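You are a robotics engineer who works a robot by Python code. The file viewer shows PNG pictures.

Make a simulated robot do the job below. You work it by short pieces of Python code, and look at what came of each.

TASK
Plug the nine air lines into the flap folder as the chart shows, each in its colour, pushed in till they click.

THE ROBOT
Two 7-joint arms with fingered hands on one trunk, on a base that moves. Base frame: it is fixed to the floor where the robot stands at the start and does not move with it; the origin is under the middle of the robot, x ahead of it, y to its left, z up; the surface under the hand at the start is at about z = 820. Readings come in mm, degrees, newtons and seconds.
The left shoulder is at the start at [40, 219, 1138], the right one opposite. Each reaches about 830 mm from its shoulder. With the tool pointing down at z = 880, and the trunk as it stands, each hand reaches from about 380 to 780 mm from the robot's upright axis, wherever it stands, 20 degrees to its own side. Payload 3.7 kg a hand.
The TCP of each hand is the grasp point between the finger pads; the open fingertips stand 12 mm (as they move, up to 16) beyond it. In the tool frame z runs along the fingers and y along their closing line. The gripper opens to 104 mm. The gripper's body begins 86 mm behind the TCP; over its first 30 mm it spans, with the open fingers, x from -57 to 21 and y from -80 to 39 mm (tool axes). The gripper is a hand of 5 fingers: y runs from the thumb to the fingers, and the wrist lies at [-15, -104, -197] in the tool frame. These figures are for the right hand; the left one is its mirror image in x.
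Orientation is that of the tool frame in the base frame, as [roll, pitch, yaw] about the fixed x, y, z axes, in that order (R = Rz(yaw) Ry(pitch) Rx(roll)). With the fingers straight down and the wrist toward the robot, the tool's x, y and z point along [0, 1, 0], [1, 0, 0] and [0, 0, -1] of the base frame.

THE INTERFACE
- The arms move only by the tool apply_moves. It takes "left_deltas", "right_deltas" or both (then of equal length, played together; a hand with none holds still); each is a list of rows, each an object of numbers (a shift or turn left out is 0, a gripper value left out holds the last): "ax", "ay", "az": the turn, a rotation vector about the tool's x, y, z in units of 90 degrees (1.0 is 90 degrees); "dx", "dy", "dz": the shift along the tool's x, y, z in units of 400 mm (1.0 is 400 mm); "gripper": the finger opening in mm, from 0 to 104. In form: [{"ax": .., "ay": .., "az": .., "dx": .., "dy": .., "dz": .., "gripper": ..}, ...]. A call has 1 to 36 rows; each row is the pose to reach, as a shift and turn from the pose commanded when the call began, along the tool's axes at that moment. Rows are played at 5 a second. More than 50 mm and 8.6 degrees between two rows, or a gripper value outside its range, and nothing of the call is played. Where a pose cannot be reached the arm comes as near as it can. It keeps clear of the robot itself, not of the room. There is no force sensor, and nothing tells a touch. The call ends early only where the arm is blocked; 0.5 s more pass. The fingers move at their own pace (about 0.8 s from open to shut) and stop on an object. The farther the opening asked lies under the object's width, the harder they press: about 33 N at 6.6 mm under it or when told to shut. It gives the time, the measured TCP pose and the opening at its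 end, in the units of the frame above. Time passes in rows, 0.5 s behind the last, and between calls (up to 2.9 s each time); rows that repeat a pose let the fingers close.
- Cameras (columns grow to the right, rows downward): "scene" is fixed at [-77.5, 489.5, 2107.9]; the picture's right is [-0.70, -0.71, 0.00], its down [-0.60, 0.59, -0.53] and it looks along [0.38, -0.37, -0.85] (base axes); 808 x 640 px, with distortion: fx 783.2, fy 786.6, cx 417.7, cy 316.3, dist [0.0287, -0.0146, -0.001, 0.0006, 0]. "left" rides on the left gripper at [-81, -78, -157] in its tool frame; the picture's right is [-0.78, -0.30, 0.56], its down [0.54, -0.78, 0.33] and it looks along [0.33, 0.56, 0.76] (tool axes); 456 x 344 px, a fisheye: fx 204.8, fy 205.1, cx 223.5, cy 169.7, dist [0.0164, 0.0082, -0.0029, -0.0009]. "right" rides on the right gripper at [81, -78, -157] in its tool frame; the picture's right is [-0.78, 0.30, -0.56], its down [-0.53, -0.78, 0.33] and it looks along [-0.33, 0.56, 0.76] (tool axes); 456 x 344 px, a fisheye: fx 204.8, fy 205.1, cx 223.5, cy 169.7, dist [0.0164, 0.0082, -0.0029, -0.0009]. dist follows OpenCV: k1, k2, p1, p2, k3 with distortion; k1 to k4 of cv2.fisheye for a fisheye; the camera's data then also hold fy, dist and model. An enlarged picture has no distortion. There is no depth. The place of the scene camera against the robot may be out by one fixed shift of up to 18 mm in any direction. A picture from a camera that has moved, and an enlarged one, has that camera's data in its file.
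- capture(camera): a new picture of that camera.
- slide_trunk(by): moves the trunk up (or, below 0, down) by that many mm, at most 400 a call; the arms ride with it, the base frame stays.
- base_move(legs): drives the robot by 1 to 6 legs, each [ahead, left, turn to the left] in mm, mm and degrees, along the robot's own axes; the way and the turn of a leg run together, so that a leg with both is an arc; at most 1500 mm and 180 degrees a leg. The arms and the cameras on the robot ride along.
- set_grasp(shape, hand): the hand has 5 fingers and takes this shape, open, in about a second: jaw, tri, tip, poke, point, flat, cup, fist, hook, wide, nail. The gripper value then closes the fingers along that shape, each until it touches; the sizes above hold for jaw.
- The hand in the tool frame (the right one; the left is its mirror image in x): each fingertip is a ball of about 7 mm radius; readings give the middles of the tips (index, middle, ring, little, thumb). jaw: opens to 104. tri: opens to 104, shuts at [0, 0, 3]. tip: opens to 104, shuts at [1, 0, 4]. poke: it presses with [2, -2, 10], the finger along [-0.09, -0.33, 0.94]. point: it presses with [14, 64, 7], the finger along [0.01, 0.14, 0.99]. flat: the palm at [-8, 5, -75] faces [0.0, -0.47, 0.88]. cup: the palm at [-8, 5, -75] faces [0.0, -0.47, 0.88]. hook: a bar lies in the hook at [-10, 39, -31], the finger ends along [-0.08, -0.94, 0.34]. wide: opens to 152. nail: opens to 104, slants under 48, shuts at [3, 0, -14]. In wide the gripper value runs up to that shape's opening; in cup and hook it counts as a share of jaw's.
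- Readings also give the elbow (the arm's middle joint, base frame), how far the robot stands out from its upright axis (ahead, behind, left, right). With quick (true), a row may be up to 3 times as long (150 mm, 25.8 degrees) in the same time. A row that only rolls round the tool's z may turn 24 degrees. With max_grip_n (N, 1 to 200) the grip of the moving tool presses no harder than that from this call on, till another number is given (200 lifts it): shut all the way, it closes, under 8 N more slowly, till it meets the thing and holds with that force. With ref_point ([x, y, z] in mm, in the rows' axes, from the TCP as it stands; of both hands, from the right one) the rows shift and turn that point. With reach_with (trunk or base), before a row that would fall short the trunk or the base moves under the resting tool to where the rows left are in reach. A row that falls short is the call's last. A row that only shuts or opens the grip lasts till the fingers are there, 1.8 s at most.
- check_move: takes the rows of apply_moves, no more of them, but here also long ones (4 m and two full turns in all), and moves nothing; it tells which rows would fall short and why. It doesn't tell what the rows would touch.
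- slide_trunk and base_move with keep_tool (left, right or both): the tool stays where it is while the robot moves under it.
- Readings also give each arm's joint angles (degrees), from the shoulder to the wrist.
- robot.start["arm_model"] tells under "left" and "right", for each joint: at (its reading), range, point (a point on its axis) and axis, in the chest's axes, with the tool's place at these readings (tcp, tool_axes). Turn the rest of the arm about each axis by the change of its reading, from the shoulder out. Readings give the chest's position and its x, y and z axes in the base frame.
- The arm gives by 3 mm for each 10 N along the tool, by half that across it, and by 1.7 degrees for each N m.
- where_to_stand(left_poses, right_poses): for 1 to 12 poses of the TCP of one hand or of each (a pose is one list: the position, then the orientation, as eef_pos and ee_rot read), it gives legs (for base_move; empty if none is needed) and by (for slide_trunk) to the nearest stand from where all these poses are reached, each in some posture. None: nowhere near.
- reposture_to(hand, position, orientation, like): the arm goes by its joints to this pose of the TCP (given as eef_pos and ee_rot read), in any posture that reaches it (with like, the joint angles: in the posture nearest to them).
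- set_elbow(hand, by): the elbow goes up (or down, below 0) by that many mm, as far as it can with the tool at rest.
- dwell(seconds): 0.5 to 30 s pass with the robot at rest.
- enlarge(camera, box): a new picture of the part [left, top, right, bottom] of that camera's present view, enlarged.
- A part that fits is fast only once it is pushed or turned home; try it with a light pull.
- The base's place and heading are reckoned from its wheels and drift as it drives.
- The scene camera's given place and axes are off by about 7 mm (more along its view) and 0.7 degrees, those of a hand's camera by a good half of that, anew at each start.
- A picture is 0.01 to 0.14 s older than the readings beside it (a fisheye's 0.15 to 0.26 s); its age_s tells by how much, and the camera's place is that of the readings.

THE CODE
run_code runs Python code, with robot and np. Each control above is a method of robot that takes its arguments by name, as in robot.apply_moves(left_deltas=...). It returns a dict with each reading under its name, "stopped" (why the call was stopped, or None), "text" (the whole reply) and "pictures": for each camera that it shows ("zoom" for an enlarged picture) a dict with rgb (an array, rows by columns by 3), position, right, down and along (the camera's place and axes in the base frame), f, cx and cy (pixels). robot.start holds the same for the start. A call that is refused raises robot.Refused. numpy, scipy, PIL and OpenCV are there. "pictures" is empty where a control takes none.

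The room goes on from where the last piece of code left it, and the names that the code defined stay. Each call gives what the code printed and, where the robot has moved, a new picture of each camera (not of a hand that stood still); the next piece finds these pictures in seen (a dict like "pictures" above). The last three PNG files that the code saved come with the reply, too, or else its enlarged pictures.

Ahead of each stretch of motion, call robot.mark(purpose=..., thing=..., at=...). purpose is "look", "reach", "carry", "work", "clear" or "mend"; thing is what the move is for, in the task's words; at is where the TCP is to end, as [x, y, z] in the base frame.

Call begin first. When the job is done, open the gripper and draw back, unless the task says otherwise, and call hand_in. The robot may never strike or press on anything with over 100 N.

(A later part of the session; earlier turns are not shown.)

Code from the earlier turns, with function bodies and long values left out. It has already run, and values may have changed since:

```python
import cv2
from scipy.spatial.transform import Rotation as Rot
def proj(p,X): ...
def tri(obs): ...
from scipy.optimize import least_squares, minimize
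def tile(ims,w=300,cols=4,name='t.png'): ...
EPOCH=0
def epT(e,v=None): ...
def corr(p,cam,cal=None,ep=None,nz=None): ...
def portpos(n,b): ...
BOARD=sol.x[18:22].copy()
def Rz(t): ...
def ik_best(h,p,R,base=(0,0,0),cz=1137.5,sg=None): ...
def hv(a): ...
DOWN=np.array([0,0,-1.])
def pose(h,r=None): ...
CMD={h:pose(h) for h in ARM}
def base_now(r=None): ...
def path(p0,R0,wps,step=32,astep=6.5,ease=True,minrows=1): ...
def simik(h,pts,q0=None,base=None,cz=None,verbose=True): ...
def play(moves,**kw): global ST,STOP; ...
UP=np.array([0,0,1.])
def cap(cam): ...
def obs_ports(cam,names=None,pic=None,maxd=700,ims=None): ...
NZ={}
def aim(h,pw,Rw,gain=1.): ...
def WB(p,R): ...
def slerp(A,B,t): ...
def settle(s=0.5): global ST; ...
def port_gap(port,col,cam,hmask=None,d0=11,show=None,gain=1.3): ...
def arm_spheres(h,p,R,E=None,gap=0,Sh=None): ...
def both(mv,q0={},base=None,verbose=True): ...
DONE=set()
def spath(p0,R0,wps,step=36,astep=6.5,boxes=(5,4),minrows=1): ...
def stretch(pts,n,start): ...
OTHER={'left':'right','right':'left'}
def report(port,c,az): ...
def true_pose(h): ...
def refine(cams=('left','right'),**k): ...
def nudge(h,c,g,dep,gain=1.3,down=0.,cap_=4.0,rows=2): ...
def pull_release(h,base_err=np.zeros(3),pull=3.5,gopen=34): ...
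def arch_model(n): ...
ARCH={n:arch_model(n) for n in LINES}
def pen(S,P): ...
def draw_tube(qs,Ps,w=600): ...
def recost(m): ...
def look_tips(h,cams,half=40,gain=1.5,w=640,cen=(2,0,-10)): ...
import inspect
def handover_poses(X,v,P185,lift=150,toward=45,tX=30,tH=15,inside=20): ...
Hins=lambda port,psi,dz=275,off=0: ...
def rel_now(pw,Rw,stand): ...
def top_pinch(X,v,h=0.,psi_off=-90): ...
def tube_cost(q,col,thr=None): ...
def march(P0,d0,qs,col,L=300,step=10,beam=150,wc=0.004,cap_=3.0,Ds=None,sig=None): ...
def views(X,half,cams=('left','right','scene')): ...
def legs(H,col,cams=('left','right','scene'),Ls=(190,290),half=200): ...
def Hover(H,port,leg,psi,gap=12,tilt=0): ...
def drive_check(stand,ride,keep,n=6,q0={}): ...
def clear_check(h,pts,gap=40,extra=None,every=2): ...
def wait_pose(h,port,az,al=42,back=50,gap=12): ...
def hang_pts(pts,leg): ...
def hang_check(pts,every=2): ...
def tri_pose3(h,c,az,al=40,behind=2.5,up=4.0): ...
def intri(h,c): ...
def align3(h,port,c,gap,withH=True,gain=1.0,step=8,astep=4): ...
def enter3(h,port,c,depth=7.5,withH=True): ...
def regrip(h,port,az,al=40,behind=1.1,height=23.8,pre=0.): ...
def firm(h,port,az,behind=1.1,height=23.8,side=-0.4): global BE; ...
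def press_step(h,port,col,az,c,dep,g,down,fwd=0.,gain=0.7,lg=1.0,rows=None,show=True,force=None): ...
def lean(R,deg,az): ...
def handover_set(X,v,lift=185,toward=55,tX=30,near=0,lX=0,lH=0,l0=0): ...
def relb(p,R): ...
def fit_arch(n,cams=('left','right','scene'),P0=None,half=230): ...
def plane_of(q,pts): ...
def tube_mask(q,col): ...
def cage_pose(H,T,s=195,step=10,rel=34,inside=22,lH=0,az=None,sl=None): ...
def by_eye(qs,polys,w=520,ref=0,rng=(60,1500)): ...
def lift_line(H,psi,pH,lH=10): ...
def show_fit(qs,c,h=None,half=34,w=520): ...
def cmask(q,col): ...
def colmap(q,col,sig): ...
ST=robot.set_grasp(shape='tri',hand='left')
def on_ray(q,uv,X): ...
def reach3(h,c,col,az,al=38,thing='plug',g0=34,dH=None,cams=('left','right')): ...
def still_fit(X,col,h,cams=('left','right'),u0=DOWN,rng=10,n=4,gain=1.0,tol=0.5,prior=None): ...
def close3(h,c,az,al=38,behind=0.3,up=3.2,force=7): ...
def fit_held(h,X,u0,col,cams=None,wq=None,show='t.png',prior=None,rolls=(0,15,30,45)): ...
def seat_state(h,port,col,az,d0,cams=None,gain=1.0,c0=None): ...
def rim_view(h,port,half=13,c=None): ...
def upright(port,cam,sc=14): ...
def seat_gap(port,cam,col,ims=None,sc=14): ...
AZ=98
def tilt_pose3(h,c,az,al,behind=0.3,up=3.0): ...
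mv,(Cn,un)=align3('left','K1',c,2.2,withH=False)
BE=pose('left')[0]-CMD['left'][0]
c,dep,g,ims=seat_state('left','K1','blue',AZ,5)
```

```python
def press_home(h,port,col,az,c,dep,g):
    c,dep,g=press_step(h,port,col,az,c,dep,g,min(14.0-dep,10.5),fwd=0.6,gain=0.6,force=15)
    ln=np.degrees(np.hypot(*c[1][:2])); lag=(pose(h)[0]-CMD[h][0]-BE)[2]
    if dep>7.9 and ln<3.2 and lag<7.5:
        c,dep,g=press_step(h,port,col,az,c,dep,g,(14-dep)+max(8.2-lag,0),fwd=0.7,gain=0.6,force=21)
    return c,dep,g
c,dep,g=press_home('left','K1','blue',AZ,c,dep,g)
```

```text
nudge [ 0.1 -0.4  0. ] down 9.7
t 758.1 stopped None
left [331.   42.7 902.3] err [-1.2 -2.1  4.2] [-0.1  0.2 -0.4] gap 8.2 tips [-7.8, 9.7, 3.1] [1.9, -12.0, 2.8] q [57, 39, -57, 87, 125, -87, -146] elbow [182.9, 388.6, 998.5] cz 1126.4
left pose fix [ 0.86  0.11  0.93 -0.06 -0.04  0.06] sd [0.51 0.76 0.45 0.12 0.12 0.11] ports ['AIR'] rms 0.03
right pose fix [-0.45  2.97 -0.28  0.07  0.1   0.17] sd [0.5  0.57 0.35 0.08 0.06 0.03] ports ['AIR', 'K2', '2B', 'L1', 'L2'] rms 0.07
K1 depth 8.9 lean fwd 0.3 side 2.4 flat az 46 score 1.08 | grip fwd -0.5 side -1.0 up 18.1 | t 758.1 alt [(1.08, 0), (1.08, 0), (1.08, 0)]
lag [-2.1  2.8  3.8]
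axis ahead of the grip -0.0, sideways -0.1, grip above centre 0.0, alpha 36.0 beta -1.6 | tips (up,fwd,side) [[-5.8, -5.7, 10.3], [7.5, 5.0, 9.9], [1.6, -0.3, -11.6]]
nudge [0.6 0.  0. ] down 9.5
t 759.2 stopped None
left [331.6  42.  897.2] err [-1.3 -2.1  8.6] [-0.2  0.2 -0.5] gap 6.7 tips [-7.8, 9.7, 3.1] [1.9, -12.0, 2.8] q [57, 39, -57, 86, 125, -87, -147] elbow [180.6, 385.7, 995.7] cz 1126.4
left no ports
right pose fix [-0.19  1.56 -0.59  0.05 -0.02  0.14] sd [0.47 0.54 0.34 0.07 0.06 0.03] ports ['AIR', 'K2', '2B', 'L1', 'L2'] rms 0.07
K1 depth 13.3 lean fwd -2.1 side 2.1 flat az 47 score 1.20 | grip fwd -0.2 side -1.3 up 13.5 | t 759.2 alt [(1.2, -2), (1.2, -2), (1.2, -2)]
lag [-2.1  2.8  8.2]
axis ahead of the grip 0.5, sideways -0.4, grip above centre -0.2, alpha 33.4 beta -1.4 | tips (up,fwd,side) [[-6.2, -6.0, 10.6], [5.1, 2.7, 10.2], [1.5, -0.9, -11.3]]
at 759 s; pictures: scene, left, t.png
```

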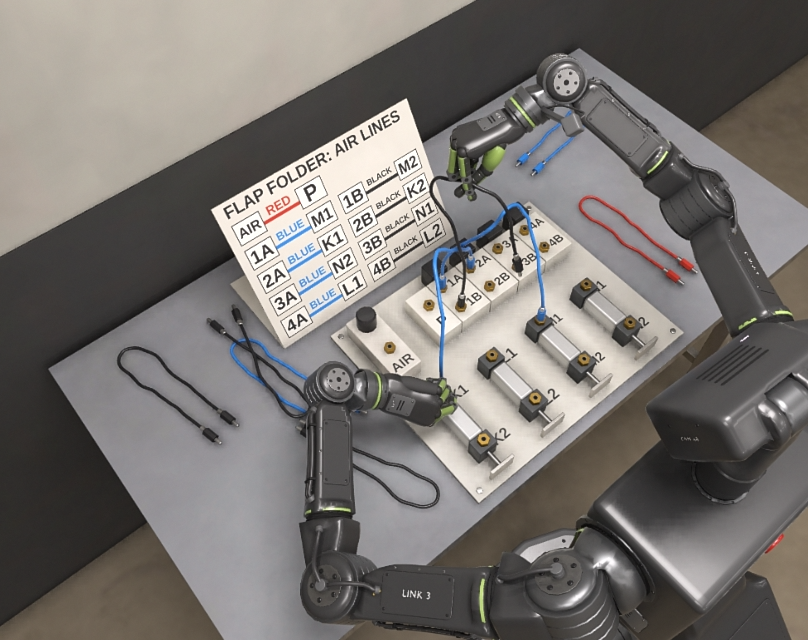

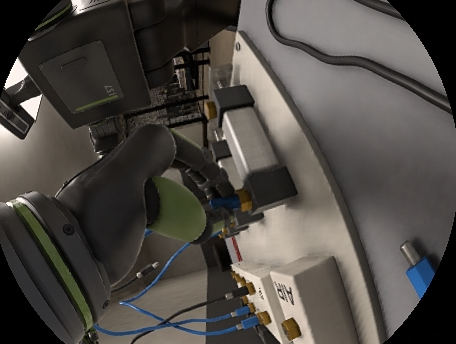

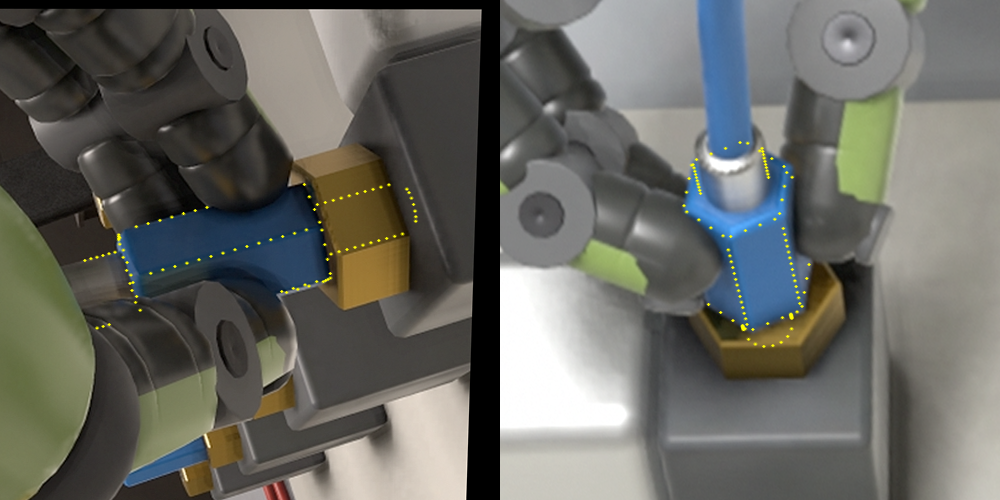

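```python
pts=nudge('left',c,g,dep,0.4,1.5,rows=2); play({'left':(pts,0)})
pull_release('left',BE); settle(0.5); refine(); ims=[]; gap=port_gap('K1','blue','right','left',d0=13,show=ims,gain=1.0)
tile([upright('K1','left')[0],upright('K1','right')[0],upright('1A','left')[0]],392,3)
```

```text
nudge [0.3 0.3 0. ] down 1.5
t 760.1 stopped None
left [333.8  42.5 895.9] err [ 0.7 -2.   8.8] [-0.2  0.2 -0.5] gap 7.4 tips [-7.8, 9.7, 3.1] [3.2, -11.4, 1.9] q [57, 39, -57, 85, 125, -88, -147] elbow [185.8, 384.1, 991.2] cz 1126.4
t 762.4 stopped None
left [332.9  44.6 896. ] err [-0.  -2.8 -1.5] [ 0.3  0.4 -0.5] gap 36.1 tips [-7.7, 22.3, 4.1] [-0.1, -25.9, 3.2] q [57, 39, -58, 86, 125, -87, -147] elbow [181.8, 389.0, 1000.1] cz 1127.5
left pose fix [-0.08  0.11 -0.69  0.05  0.02 -0.  ] sd [0.47 0.75 0.44 0.11 0.12 0.11] ports ['AIR'] rms 0.01
right pose fix [-0.22  2.78 -0.26  0.06  0.09  0.17] sd [0.49 0.57 0.35 0.08 0.06 0.03] ports ['AIR', 'K2', '2B', 'L1', 'L2'] rms 0.07
K1 right barrel front over port 1.12 tilt [0.2 0.7] score 1.23 [np.float64(1.1), np.float64(1.1), np.float64(1.1), np.float64(1.1)]
at 763 s; pictures: scene, left, t.png
```

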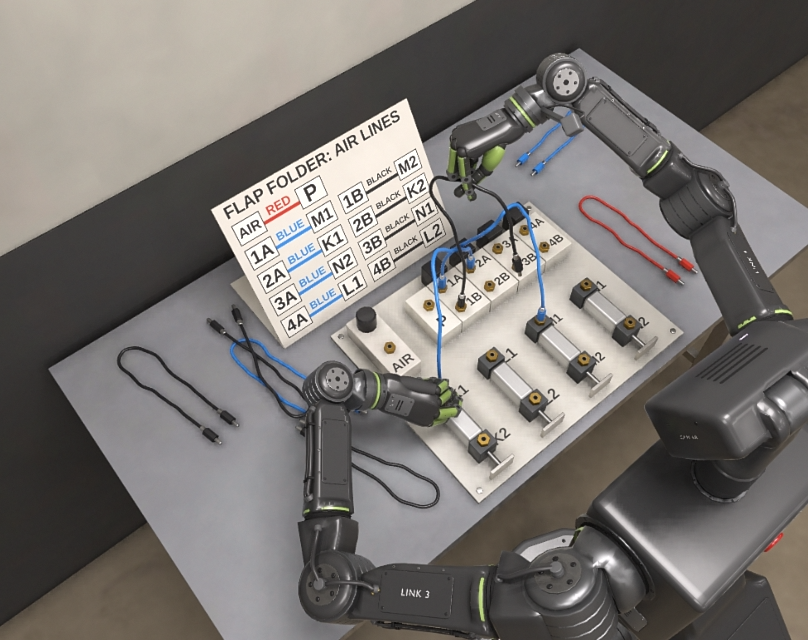

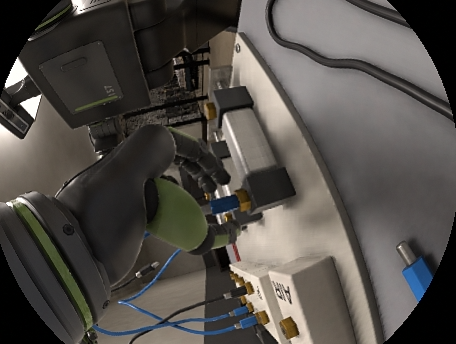

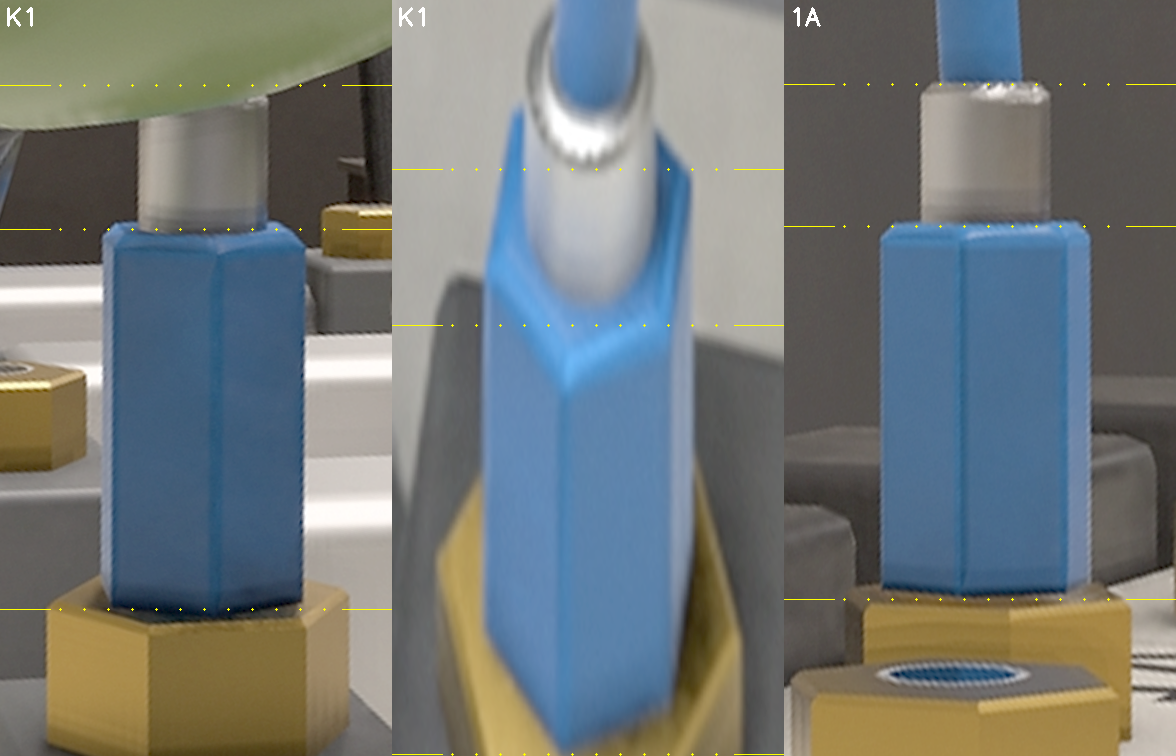

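```python
DONE.add('K1'); ims=[upright(p_,'left')[0] for p_ in('1B','2A','1A')]; tile([i for i in ims if i is not None],300,3,'a.png')
Ta,qs=fit_arch('a',P0=arch_model('a')); Te,_=fit_arch('e'); ARCH['a']=Ta; ARCH['e']=Te; print(Ta[::4].round()); tile(draw_tube(qs,[Ta,Te]),520,3)
K=portpos('M2',BOARD); AZ=115; Q=Rz(np.radians(10)); pt,Rt=true_pose('right')
tH=aim('right',K+UP*(27+16)-Q@np.array([-104,-20,-119.]),Q@Rt)
pc,Rc=CMD['right']; pr=spath(pc,Rc,[(0.5*(pc+tH[0])+UP*35,slerp(Rc,tH[1],.5)),tH],step=20)
pw,Rw=wait_pose('left','M2',AZ,al=34,back=65,gap=16); p0_,R0_=true_pose('left')
pl=path(*CMD['left'],[WB(p0_-R0_[:,2]*55,R0_),WB(np.array([270,75,965.]),R0_),WB(np.array([215,-20,985.]),slerp(R0_,Rw,.5)),WB(pw,Rw)],step=26,astep=8)
both({'left':pl,'right':pr}); clear_check('left',pl,34,every=1); clear_check('right',pr,0); simik('left',pl)
```

```text
[[ 482. -199.  884.]
 [ 482. -199.  924.]
 [ 473. -181.  962.]
 [ 463. -158.  989.]
 [ 457. -148. 1013.]
 [ 449. -153. 1039.]
 [ 428. -137. 1060.]
 [ 405.  -87. 1070.]
 [ 399.  -35. 1050.]
 [ 400.  -19. 1039.]
 [ 396.  -22. 1024.]
 [ 381.   -9.  989.]
 [ 353.   18.  954.]
 [ 332.   34.  915.]]
left 16 rows; min margin 18 end 19 jump 7 q [56, 23, -63, 125, 83, -54, -82] elbow [208. 312. 968.]
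right 18 rows; min margin 34 end 39 jump 5 q [64, 51, -41, 103, 117, -76, -21] elbow [  90. -465. 1050.]
  arms gap 107 at row 17 spheres [5, 5] end 107
left (tube, chart/knob, lowest): [(-18, 153, 895), (-34, 162, 908), (-43, 176, 928), (-44, 198, 942), (-54, 221, 953), (-64, 240, 957), (-72, 253, 953), (-82, 264, 948), (-94, 274, 943), (-106, 285, 936), (-118, 295, 929), (-108, 299, 921), (-88, 304, 913), (-69, 308, 919), (-54, 309, 912), (-47, 309, 908)]
right (tube, chart/knob, lowest): [(-68, 274, 1094), (-60, 284, 1088), (-51, 301, 1076), (-35, 310, 1059), (1, 313, 1039), (-5, 312, 1018), (3, 309, 1001), (7, 305, 992), (8, 304, 990)]
left 16 rows; margins [25, 25, 25, 27, 29, 33, 30, 27, 24, 21, 19, 18, 18, 18, 18, 19] maxjump 7 q [ 56.  23. -63. 125.  83. -54. -82.] elbow [208. 312. 968.]
at 763 s; pictures: a.png, t.png
```

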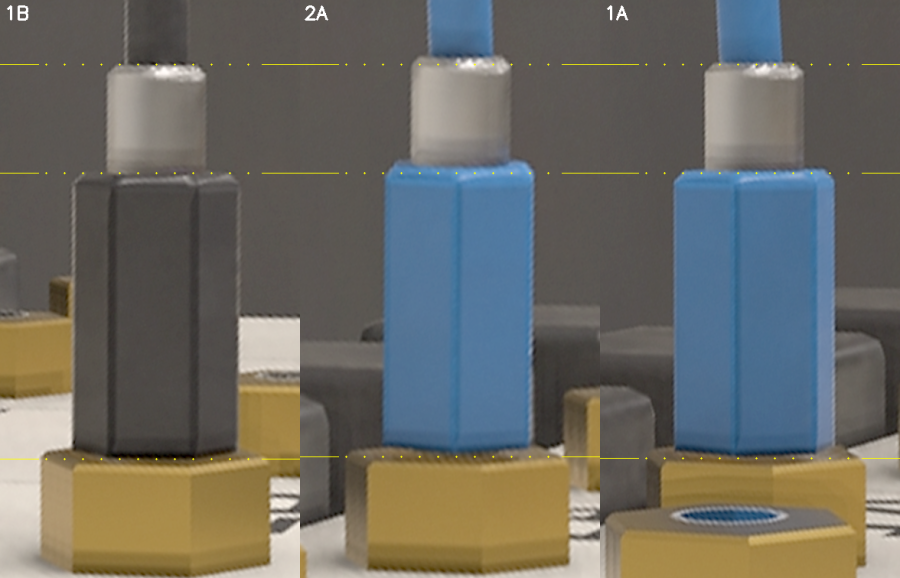

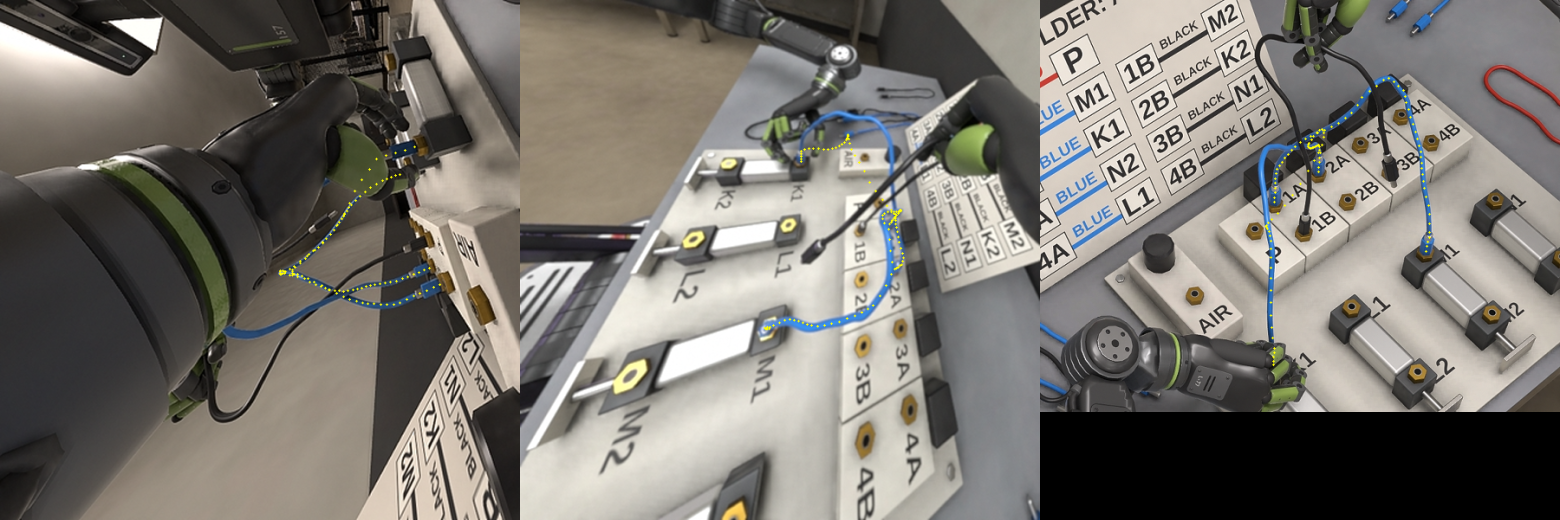

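```python
def resamp(P,st=10):
    P=np.array(P,float); L=np.r_[0,np.cumsum(np.linalg.norm(np.diff(P,axis=0),axis=1))]; t=np.arange(0,L[-1],st); return np.c_[[np.interp(t,L,P[:,k]) for k in range(3)]].T
ARCH['a']=resamp([[482,-199,884],[482,-199,924],[477,-184,979],[468,-158,1010],[460,-132,1031],[447,-110,1060],[436,-85,1091],[422,-58,1109],[398,-36,1084],[375,-18,1056],[359,-2,1024],[347,14,989],[337,30,955],[332,34,915],[332,34,884]])
Q=Rz(np.radians(18)); tH=aim('right',K+UP*(27+18)-Q@np.array([-104,-20,-119.]),Q@Rt)
pc,Rc=CMD['right']; pr=spath(pc,Rc,[(0.5*(pc+tH[0])+UP*35+[0,15,0],slerp(Rc,tH[1],.5)),tH],step=20)
both({'left':pl,'right':pr}); clear_check('left',pl,34); clear_check('right',pr,0)
robot.mark(purpose='carry',thing='second black plug to port M2',at=pr[-1][0].tolist())
play({'left':(stretch(pl,len(pr),CMD['left']),34),'right':(pr,None)}); settle(1.5); refine()
GAM=0.6; qs=views(K+UP*45,70); tile([(255*(q['rgb']/255.)**0.7).astype(np.uint8) for q in qs],500,3)
```

```text
left 16 rows; min margin 18 end 19 jump 7 q [56, 23, -63, 125, 83, -54, -82] elbow [208. 312. 968.]
right 18 rows; min margin 34 end 35 jump 4 q [66, 47, -44, 100, 120, -80, -26] elbow [ 109. -451. 1052.]
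  arms gap 101 at row 17 spheres [6, 5] end 101
left (tube, chart/knob, lowest): [(-34, 162, 908), (-42, 198, 942), (-57, 240, 957), (-73, 264, 948), (-92, 285, 936), (-108, 299, 921), (-69, 308, 919), (-47, 309, 908)]
right (tube, chart/knob, lowest): [(-68, 274, 1094), (-64, 285, 1088), (-61, 299, 1076), (-40, 303, 1059), (-10, 305, 1039), (6, 305, 1018), (6, 301, 1002), (0, 298, 994), (4, 297, 992)]
t 767.6 stopped None
left [ 177.2 -144.   968.1] err [-0.9 -4.4 -0.3] [ 0.4  0.4 -0.3] gap 35.8 tips [-7.7, 22.3, 4.1] [-0.1, -25.9, 3.2] q [65, 26, -72, 126, 87, -46, -81] elbow [221.3, 322.8, 1009.4] cz 1128.1
right [ 294.7 -142.9 1046.8] err [ 0.2 -4.9 -4. ] [ 0.1 -0.1 -0.2] gap 0.0 tips [5.2, -13.0, -3.4] [-6.2, 8.7, -3.2] q [70, 50, -49, 102, 123, -76, -27] elbow [104.1, -468.8, 1065.5] cz 1128.1
left pose fix [-0.83  0.3  -1.09  0.03  0.02  0.11] sd [0.22 0.18 0.25 0.04 0.07 0.03] ports ['L1', 'L2', 'M2', 'N1'] rms 0.03
right pose fix [-0.86  1.83 -0.9   0.    0.    0.12] sd [0.37 0.38 0.24 0.06 0.05 0.03] ports ['P', 'K2', 'L1', 'L2', '3A', '3B'] rms 0.05
at 770 s; pictures: scene, right, left, t.png
```

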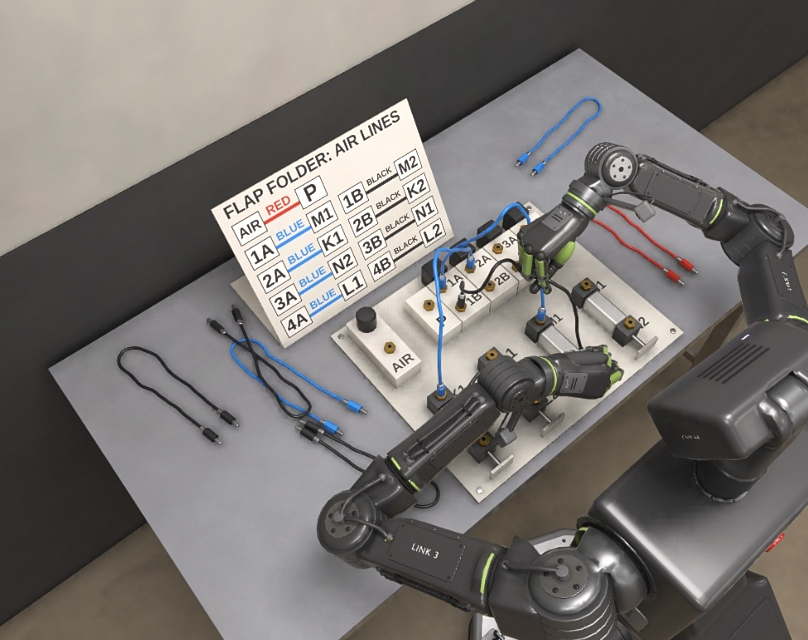

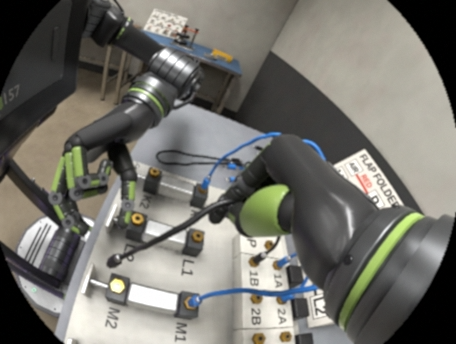

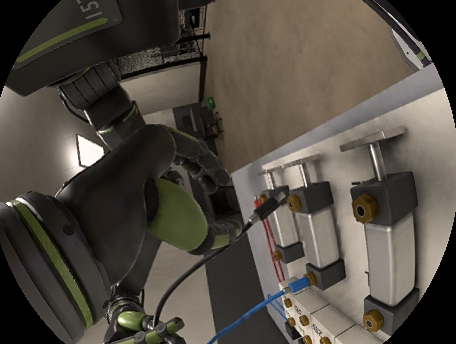

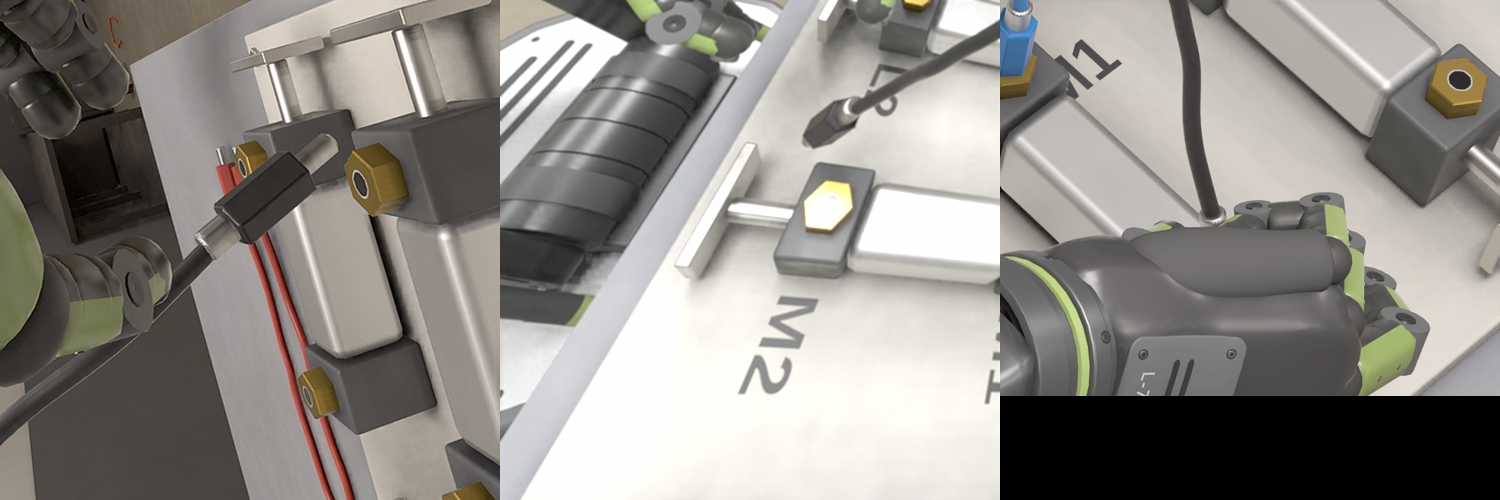

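```python
def pick(qs,uvs,w=500): 
    X,r_=tri([(q,(np.array(uv,float)-[w*i,0])*q['rgb'].shape[1]/w) for i,(q,uv) in enumerate(zip(qs,uvs)) if uv is not None]); print('picked',X.round(1),r_); return X
X1=pick(qs,[(266,197),(830,123)]); X2=pick(qs,[(205,243),(853,108)]); u0=(X1-X2)/np.linalg.norm(X1-X2)
c=fit_held('left',X1,u0,'black',wq=[1,1]); report('M2',c,AZ)
```

```text
picked [ 194.  -173.2  922.7] [0.5 0.5]
picked [ 202.1 -173.6  943.5] [0.3 0.3]
score 1.034 C [ 194.5 -173.2  923.3] u [-0.371  0.016 -0.929] flat az 57
score 1.034 C [ 194.5 -173.2  923.3] u [-0.371  0.016 -0.928] flat az 57
axis ahead of the grip 36.0, sideways -18.4, grip above centre 34.2, alpha 24.2 beta 18.9 | tips (up,fwd,side) [[19.9, -39.4, 38.4], [34.3, -33.3, 45.2], [42.4, -37.1, -4.9]]
M2 tip: forward -27.65 sideways -5.54 height 14.14 | lean forward -9.8 sideways -18.9
at 770 s; pictures: t.png
```

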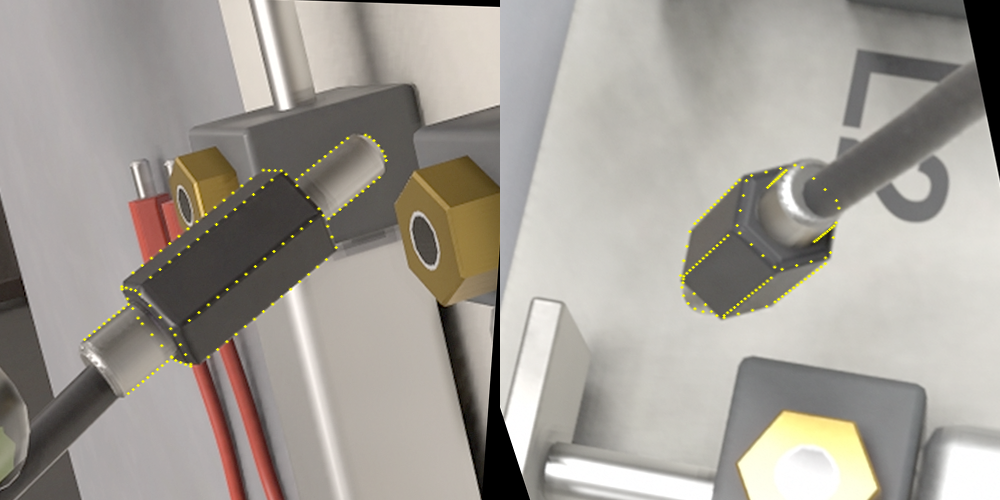

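```python
b,cz=base_now(); dH=np.array([18,-24,28.]); cn=(c[0]+dH,)+tuple(c[1:])
for az in(105,115):
  for al in(34,40):
    for fr in(1.0,0.7):
        u=c[1]*fr+DOWN*(1-fr); u/=np.linalg.norm(u); p,R=tri_pose3('left',(cn[0],u),az,al,0.3,3.5); m,Q_,E=ik_best('left',*WB(p,R),b,cz,sg=-1); S=arm_spheres('left',p,R,E,28)
        print(az,al,fr,round(m),Q_.round(),'cam',S[24].round(),'lowest',round((S[:,2]-S[:,3]).min()),'tubes',round(pen(S,np.vstack([ARCH['a'],ARCH['e']])).max()))
```

```text
105 34 1.0 36 [  65.   14.  -73.   93.  128.  -55. -112.] cam [253.  -5. 967.  22.] lowest 939 tubes 5
105 34 0.7 38 [  69.   16.  -76.   97.  126.  -50. -112.] cam [249.  -4. 971.  22.] lowest 942 tubes -11
105 40 1.0 34 [  67.   11.  -72.   89.  127.  -60. -107.] cam [261.  -8. 983.  22.] lowest 939 tubes 5
105 40 0.7 36 [  73.   14.  -79.   93.  128.  -54. -109.] cam [255.  -8. 988.  22.] lowest 942 tubes -12
115 34 1.0 40 [ 68.  17. -77. 101. 120. -44. -98.] cam [223.  -2. 979.  22.] lowest 940 tubes -23
115 34 0.7 40 [ 69.  18. -77. 104. 111. -42. -94.] cam [217.  -2. 979.  22.] lowest 942 tubes -41
115 40 1.0 38 [ 73.  15. -79.  97. 124. -47. -96.] cam [231.  -5. 995.  22.] lowest 940 tubes -20
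115 40 0.7 40 [ 80.  17. -86. 101. 124. -40. -97.] cam [223.  -5. 997.  22.] lowest 942 tubes -39
at 770 s; pictures: none, as the robot has not moved
```

```python
def reach3(h,c,col,az,al=34,thing='plug',g0=34,dH=None,wq=None):
    Re,_=epT(EPOCH); cn=c if dH is None else (c[0]+dH,)+tuple(c[1:])
    t=aim(h,*tri_pose3(h,cn,az,al,0.3,3.8)); pc,Rc=CMD[h]; d=t[0]-pc; z=t[1][:,2]; far=d@z
    wp=[(t[0]-z*far*0.55,t[1]),t] if far>25 else [t]
    mv={h:(path(pc,Rc,wp,step=16),None)}
    if dH is not None: H=OTHER[h]; mv[H]=(spath(*CMD[H],[(CMD[H][0]+Re.T@dH,CMD[H][1])],step=25,boxes=(4,3)),None); mv[h]=(stretch(mv[h][0],max(len(mv[H][0])+1,len(mv[h][0])),CMD[h]),None)
    n=len(mv[h][0]); mv[h]=(mv[h][0],list(np.linspace(g0,28,n)))
    robot.mark(purpose='reach',thing=thing,at=t[0].tolist()); play(mv); settle(0.5)
    return fit_held(h,cn[0],c[1],col,wq=wq)
c=reach3('left',c,'black',AZ,thing='black plug for M2',dH=np.array([14,-20,6.]),wq=[1,.8])
```

```text
t 771.6 stopped None
left [ 212.3 -185.6  932.6] err [-0.6 -3.6 -1.4] [ 0.1  0.2 -0.3] gap 25.5 tips [-9.0, 19.9, 4.6] [-0.1, -19.7, 1.6] q [58, 18, -69, 102, 111, -50, -97] elbow [219.7, 274.2, 970.6] cz 1127.6
right [ 308.7 -161.8 1056.2] err [ 0.1 -3.9 -0.6] [ 0.1 -0.1 -0.2] gap 0.0 tips [5.2, -13.0, -3.4] [-6.2, 8.7, -3.2] q [71, 50, -48, 96, 124, -80, -29] elbow [107.5, -466.5, 1070.1] cz 1127.6
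left pose fix [ 0.22 -0.31  0.3  -0.02 -0.    0.01] sd [0.25 0.62 0.58 0.12 0.12 0.12] ports ['L2'] rms 0.01
right pose fix [-0.22  2.17  0.2   0.13 -0.04  0.16] sd [0.5  0.67 0.3  0.11 0.08 0.04] ports ['2B', '3A', '3B', 'M2'] rms 0.06
score 0.963 C [ 207.9 -190.6  931.3] u [-0.375  0.002 -0.927] flat az 60
score 0.963 C [ 207.9 -190.6  931.3] u [-0.375  0.001 -0.927] flat az 58
axis ahead of the grip -2.4, sideways 0.6, grip above centre 1.2, alpha 34.3 beta 0.7 | tips (up,fwd,side) [[-7.4, -3.0, 20.8], [8.9, 7.2, 20.6], [1.1, 0.5, -22.5]]
at 772 s; pictures: scene, right, left, t.png
```

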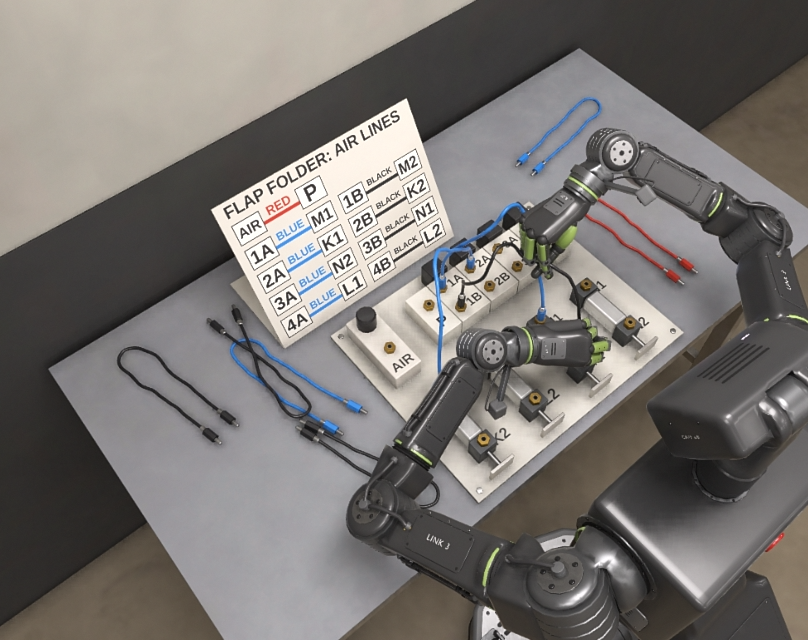

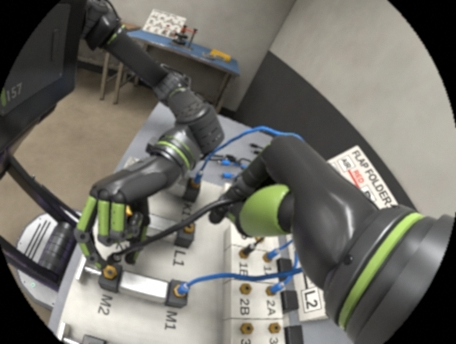

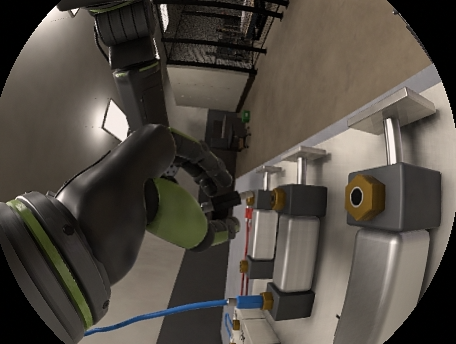

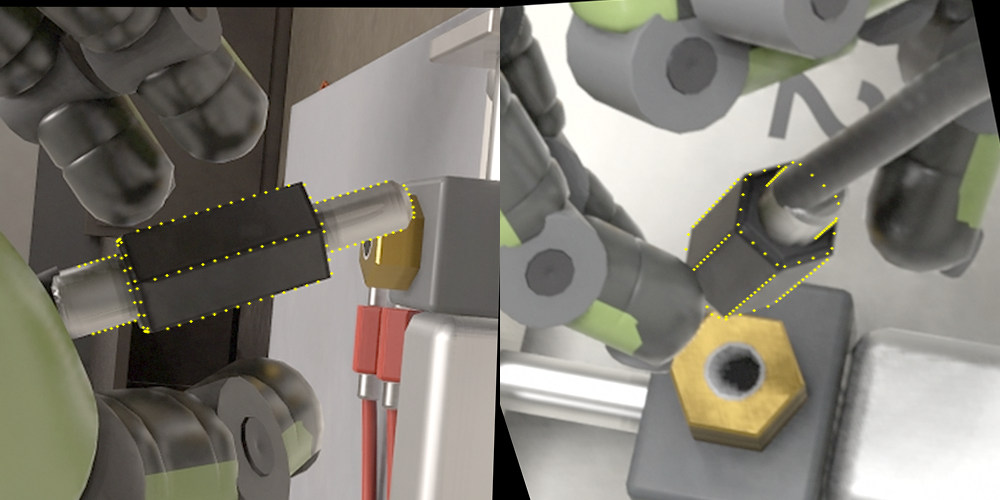

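```python
close3('left',c,AZ,al=34,behind=0.3,up=3.8)
c=fit_held('left',c[0],c[1],'black',wq=[1,.7]); report('M2',c,AZ); print(ST['left_finger_gap'])
mv,(Cn,un)=align3('left','M2',c,7.0,astep=5); both({h:v[0] for h,v in mv.items()})
```

```text
last shift [-0.5  2.2  3. ]
t 773.6 stopped None
left [ 212.9 -182.   936.4] err [ 0.6 -2.2 -0.6] [ 0.1  0.2 -0.3] gap 8.9 tips [-9.5, 8.0, 3.6] [-0.5, -12.2, 2.5] q [58, 18, -69, 103, 111, -50, -96] elbow [217.6, 278.6, 969.1] cz 1127.6
left pose fix [-1.58  0.35 -0.19  0.02  0.03 -0.04] sd [0.27 0.62 0.58 0.12 0.12 0.12] ports ['L2'] rms 0.03
right pose fix [-0.49  2.24  0.32  0.14 -0.01  0.17] sd [0.53 0.84 0.55 0.12 0.08 0.09] ports ['2B', '3A', '3B'] rms 0.08
score 0.959 C [ 210.5 -192.5  930.2] u [-0.319 -0.102 -0.942] flat az 8
score 0.835 C [ 210.5 -189.2  930.3] u [-0.31   0.142 -0.94 ] flat az 4
axis ahead of the grip 3.3, sideways -0.8, grip above centre 5.1, alpha 41.2 beta 0.2 | tips (up,fwd,side) [[-2.0, -10.3, 9.1], [11.5, 1.4, 11.4], [5.5, -4.0, -11.8]]
M2 tip: forward 0.07 sideways 0.72 height 20.66 | lean forward -2.5 sideways -19.0
6.6
left 6 rows; min margin 25 end 33 jump 5 q [70, 17, -81, 111, 91, -43, -84] elbow [ 243.  278. 1025.]
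right 6 rows; min margin 36 end 36 jump 2 q [69, 53, -49, 99, 125, -79, -31] elbow [  90. -469. 1067.]
  arms gap 53 at row 0 spheres [21, 0] end 65
at 774 s; pictures: scene, left, t.png
```

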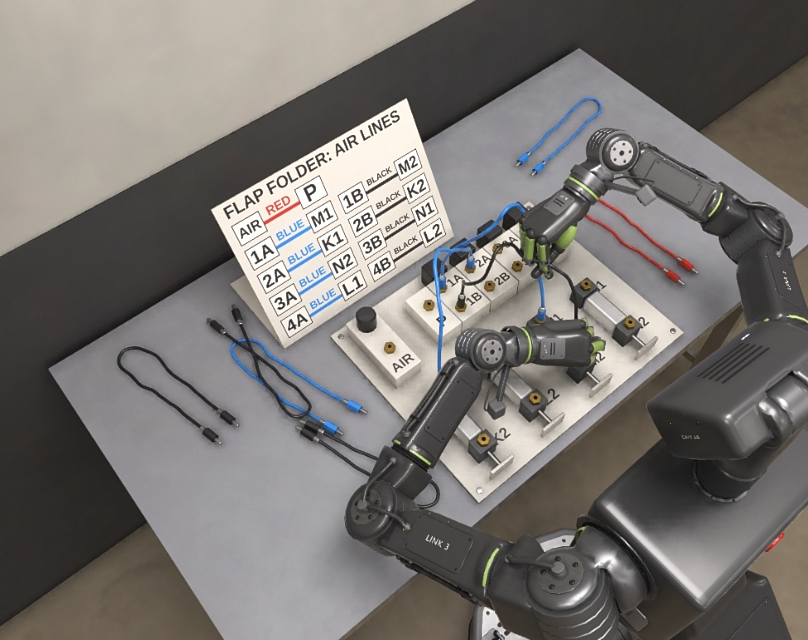

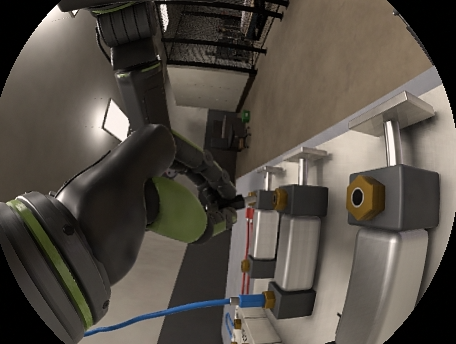

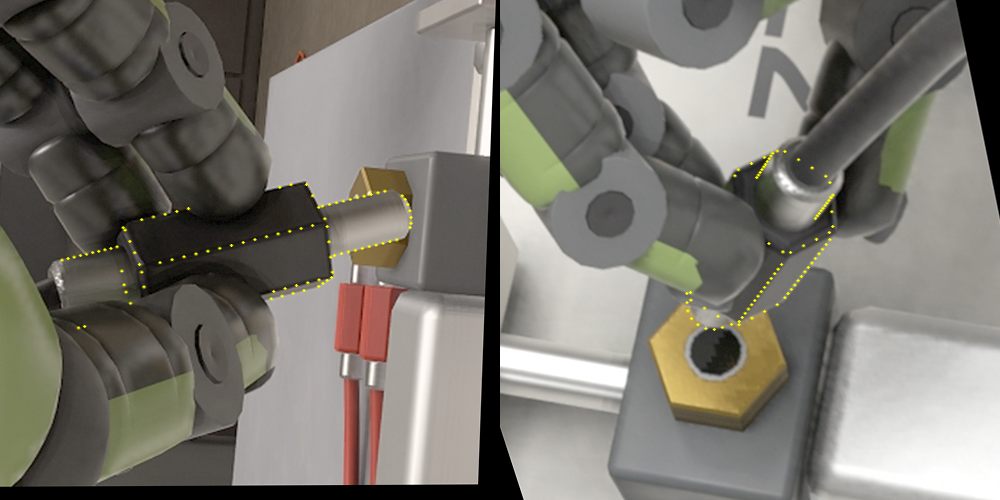

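```python
pH,RH_=mv['right'][0][-1]; mv['right']=(stretch([(pH+[-14,0,4],RH_)],len(mv['left'][0]),CMD['right']),None); both({h:v[0] for h,v in mv.items()})
robot.mark(purpose='carry',thing='black plug over port M2',at=mv['left'][0][-1][0].tolist())
play(mv); settle(0.5); c=fit_held('left',Cn,DOWN,'black',wq=[1,.7]); report('M2',c,AZ); print(ST['left_finger_gap'])
```

```text
left 6 rows; min margin 25 end 33 jump 5 q [70, 17, -81, 111, 91, -43, -84] elbow [ 243.  278. 1025.]
right 6 rows; min margin 36 end 37 jump 2 q [68, 55, -47, 102, 126, -78, -29] elbow [  81. -475. 1067.]
  arms gap 52 at row 0 spheres [21, 0] end 54
t 775.8 stopped None
left [ 200.6 -187.6  924.7] err [ 0. -4. -0.] [ 0.1  0.7 -0.2] gap 6.9 tips [-8.7, 8.7, 4.2] [0.3, -12.9, 3.5] q [67, 17, -78, 112, 90, -46, -84] elbow [239.3, 272.9, 1011.1] cz 1127.8
right [ 281.2 -166.8 1048. ] err [ 3.2 -3.5 -2. ] [ 0.1 -0.1 -0.2] gap 0.0 tips [5.2, -13.0, -3.4] [-6.2, 8.7, -3.2] q [67, 55, -47, 104, 125, -77, -28] elbow [85.6, -485.7, 1064.6] cz 1127.8
left pose fix [-0.11  0.63  0.19 -0.    0.03  0.15] sd [0.2  0.26 0.41 0.08 0.1  0.04] ports ['L2', 'M2', 'N1'] rms 0.04
right pose fix [-1.03  2.76  0.26  0.13  0.03  0.24] sd [0.54 0.81 0.41 0.11 0.08 0.07] ports ['2B', 'L1', '3A', '3B'] rms 0.07
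score 0.887 C [ 200.2 -198.7  918.6] u [-0.029 -0.074 -0.997] flat az 7
score 0.887 C [ 200.2 -198.7  918.6] u [-0.029 -0.071 -0.997] flat az 8
axis ahead of the grip 4.2, sideways -0.2, grip above centre 5.3, alpha 44.4 beta 2.9 | tips (up,fwd,side) [[-1.7, -10.6, 8.8], [10.9, 0.9, 11.1], [6.3, -4.8, -12.4]]
M2 tip: forward 4.01 sideways -3.75 height 7.56 | lean forward 3.1 sideways -3.3
7.0
at 776 s; pictures: scene, right, left, t.png
```

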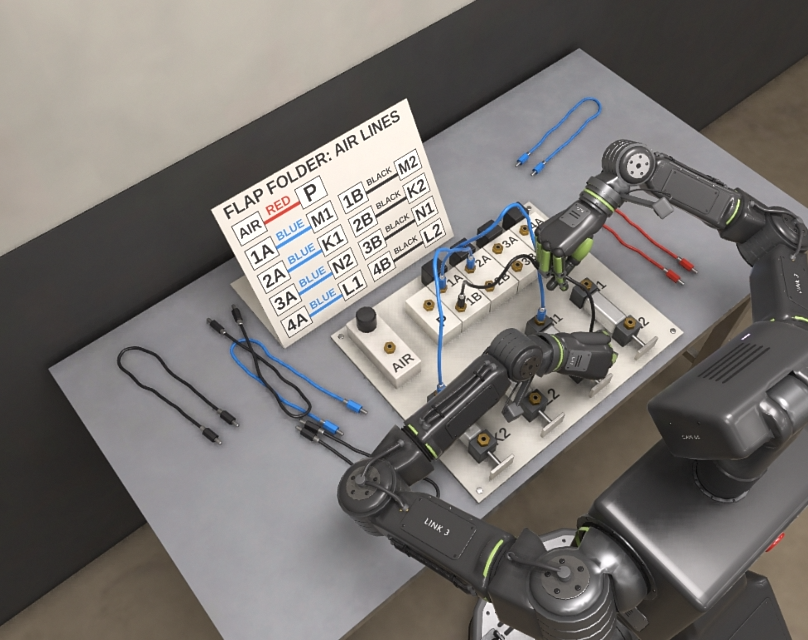

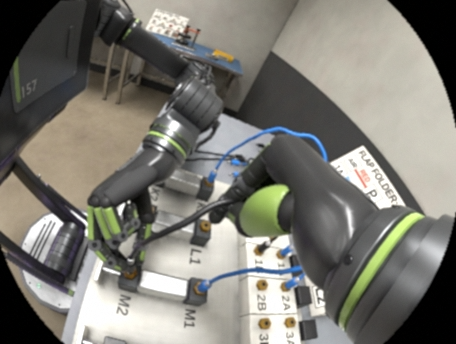

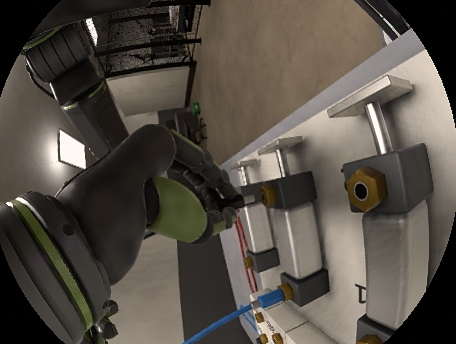

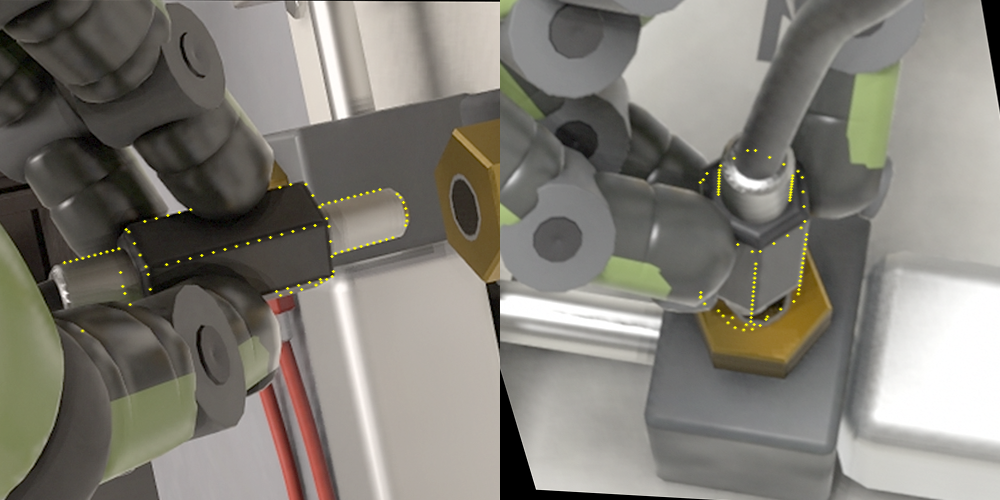

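```python
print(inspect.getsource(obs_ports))
HEX=dict(R=11.3,a0=-5.1,h=8.0)
def hex_edges(K,cam,R,a0,hh,n=6):
    P=[];T=[];W=[];S=[]; co=[R*hv(a0+60*k) for k in range(6)]; vis=[hv(a0+60*k+30)@(cam-K-0.866*R*hv(a0+60*k+30))>0 for k in range(6)]
    def seg(A,B,w,s):
        for t in np.linspace(0.12,0.88,n): P.append(A+(B-A)*t); T.append((B-A)/np.linalg.norm(B-A)); W.append(w*min(np.linalg.norm(np.cross(B-A,(cam-K)/np.linalg.norm(cam-K)))/8,1)); S.append(s)
    for k in range(6):
        A,B=K+co[k],K+co[(k+1)%6]
        if vis[k]: seg(A-UP*hh,B-UP*hh,1,1)
        else: seg(A,B,1,1)
        if vis[k]!=vis[k-1]: seg(A,A-UP*hh,1,1)
    return np.array(P),np.array(T),np.array(W)
def brass(q):
    f=q['rgb'].astype(np.float32); S=f.sum(2)+20; return np.clip(((f[...,0]-f[...,2])/S-0.07)/0.12,0,1)*np.clip((f[...,0]-f[...,1])/S/0.02+0.3,0,1)*np.clip((f[...,1]-f[...,2])/S/0.06,0,1)
def hex_score(q,K,par,offs,sg):
    if ('B',sg) not in q:
        m=cv2.GaussianBlur(brass(q),(0,0),sg); q['B',sg]=(cv2.Sobel(m,cv2.CV_32F,1,0,ksize=3)*(sg/8*2.5),cv2.Sobel(m,cv2.CV_32F,0,1,ksize=3)*(sg/8*2.5))
    gx,gy=q['B',sg]; P,T,W=hex_edges(K,q['position'],*par); uv=proj(q,P); t=proj(q,P+0.1*T)-uv; t/=np.linalg.norm(t,axis=1)[:,None]+1e-12; nr=np.stack([-t[:,1],t[:,0]],1); nr*=np.sign(((proj(q,K-UP*par[2]/2)-uv)*nr).sum(1))[:,None]
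    U=(uv[None]+offs[:,None]).astype(np.float32); g=cv2.remap(gx,U[...,0].copy(),U[...,1].copy(),cv2.INTER_LINEAR)*nr[:,0]+cv2.remap(gy,U[...,0].copy(),U[...,1].copy(),cv2.INTER_LINEAR)*nr[:,1]
    return (g*W).sum(1)/W.sum()
data=[]
for cam in('left','right','scene'):
    refine((cam,)); pic=cap(cam)
    for o in obs_ports(cam,None,pic,750 if cam!='scene' else 3000):
        q=corr(o['p'],cam,None,epT(EPOCH),NZ.get((cam,tuple(np.round(pic['position'],2)),EPOCH))); K_=portpos(o['port'],BOARD); data.append((cam,o['port'],q,K_,np.array(o['uv'])-proj(q,K_)[0]))
for cam,nm,q,K_,off in data:
    ppm=np.linalg.norm(proj(q,K_+q['right'])-proj(q,K_)); best=None
    for a0 in range(-5,55,10):
        r=minimize(lambda x:-hex_score(q,K_,x,off[None],round(0.35*ppm,1))[0],[11,a0,8],method='Nelder-Mead',options=dict(initial_simplex=[[11,a0,8],[11.6,a0,8],[11,a0+5,8],[11,a0,9.5]],maxfev=80))
        if best is None or r.fun<best.fun: best=r
    print(cam,nm,round(ppm,1),best.x.round(1),round(-best.fun,2))
```

```text
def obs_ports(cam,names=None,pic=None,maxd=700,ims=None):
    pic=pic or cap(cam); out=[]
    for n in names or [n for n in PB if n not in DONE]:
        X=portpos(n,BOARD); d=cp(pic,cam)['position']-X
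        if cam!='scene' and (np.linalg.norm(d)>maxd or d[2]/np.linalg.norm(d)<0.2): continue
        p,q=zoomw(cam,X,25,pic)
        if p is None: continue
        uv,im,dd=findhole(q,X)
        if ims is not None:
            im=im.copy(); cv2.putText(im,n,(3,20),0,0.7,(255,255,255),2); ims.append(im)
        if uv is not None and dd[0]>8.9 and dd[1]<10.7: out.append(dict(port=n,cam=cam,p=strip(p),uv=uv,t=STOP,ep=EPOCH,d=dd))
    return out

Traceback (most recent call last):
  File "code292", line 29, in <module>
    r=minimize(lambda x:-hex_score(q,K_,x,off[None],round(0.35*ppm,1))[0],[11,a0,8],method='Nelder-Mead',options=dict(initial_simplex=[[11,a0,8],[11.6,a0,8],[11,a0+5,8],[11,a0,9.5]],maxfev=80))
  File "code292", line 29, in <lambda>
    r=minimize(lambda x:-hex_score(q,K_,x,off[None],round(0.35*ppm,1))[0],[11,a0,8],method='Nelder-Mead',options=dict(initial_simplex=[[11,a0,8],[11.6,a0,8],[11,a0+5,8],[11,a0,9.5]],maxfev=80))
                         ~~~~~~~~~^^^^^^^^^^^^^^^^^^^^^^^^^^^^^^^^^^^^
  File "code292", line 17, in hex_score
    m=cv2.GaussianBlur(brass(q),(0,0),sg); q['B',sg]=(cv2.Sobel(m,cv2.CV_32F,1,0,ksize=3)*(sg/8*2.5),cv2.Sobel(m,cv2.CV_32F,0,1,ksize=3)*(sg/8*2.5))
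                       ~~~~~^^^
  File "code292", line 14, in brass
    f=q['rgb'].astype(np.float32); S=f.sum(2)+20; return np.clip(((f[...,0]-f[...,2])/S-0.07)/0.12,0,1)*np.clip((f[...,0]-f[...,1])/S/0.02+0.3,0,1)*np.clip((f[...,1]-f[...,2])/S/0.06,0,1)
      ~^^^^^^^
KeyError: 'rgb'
at 776 s; pictures: 5354_zoom.png, 5355_zoom.png, 5356_zoom.png
```

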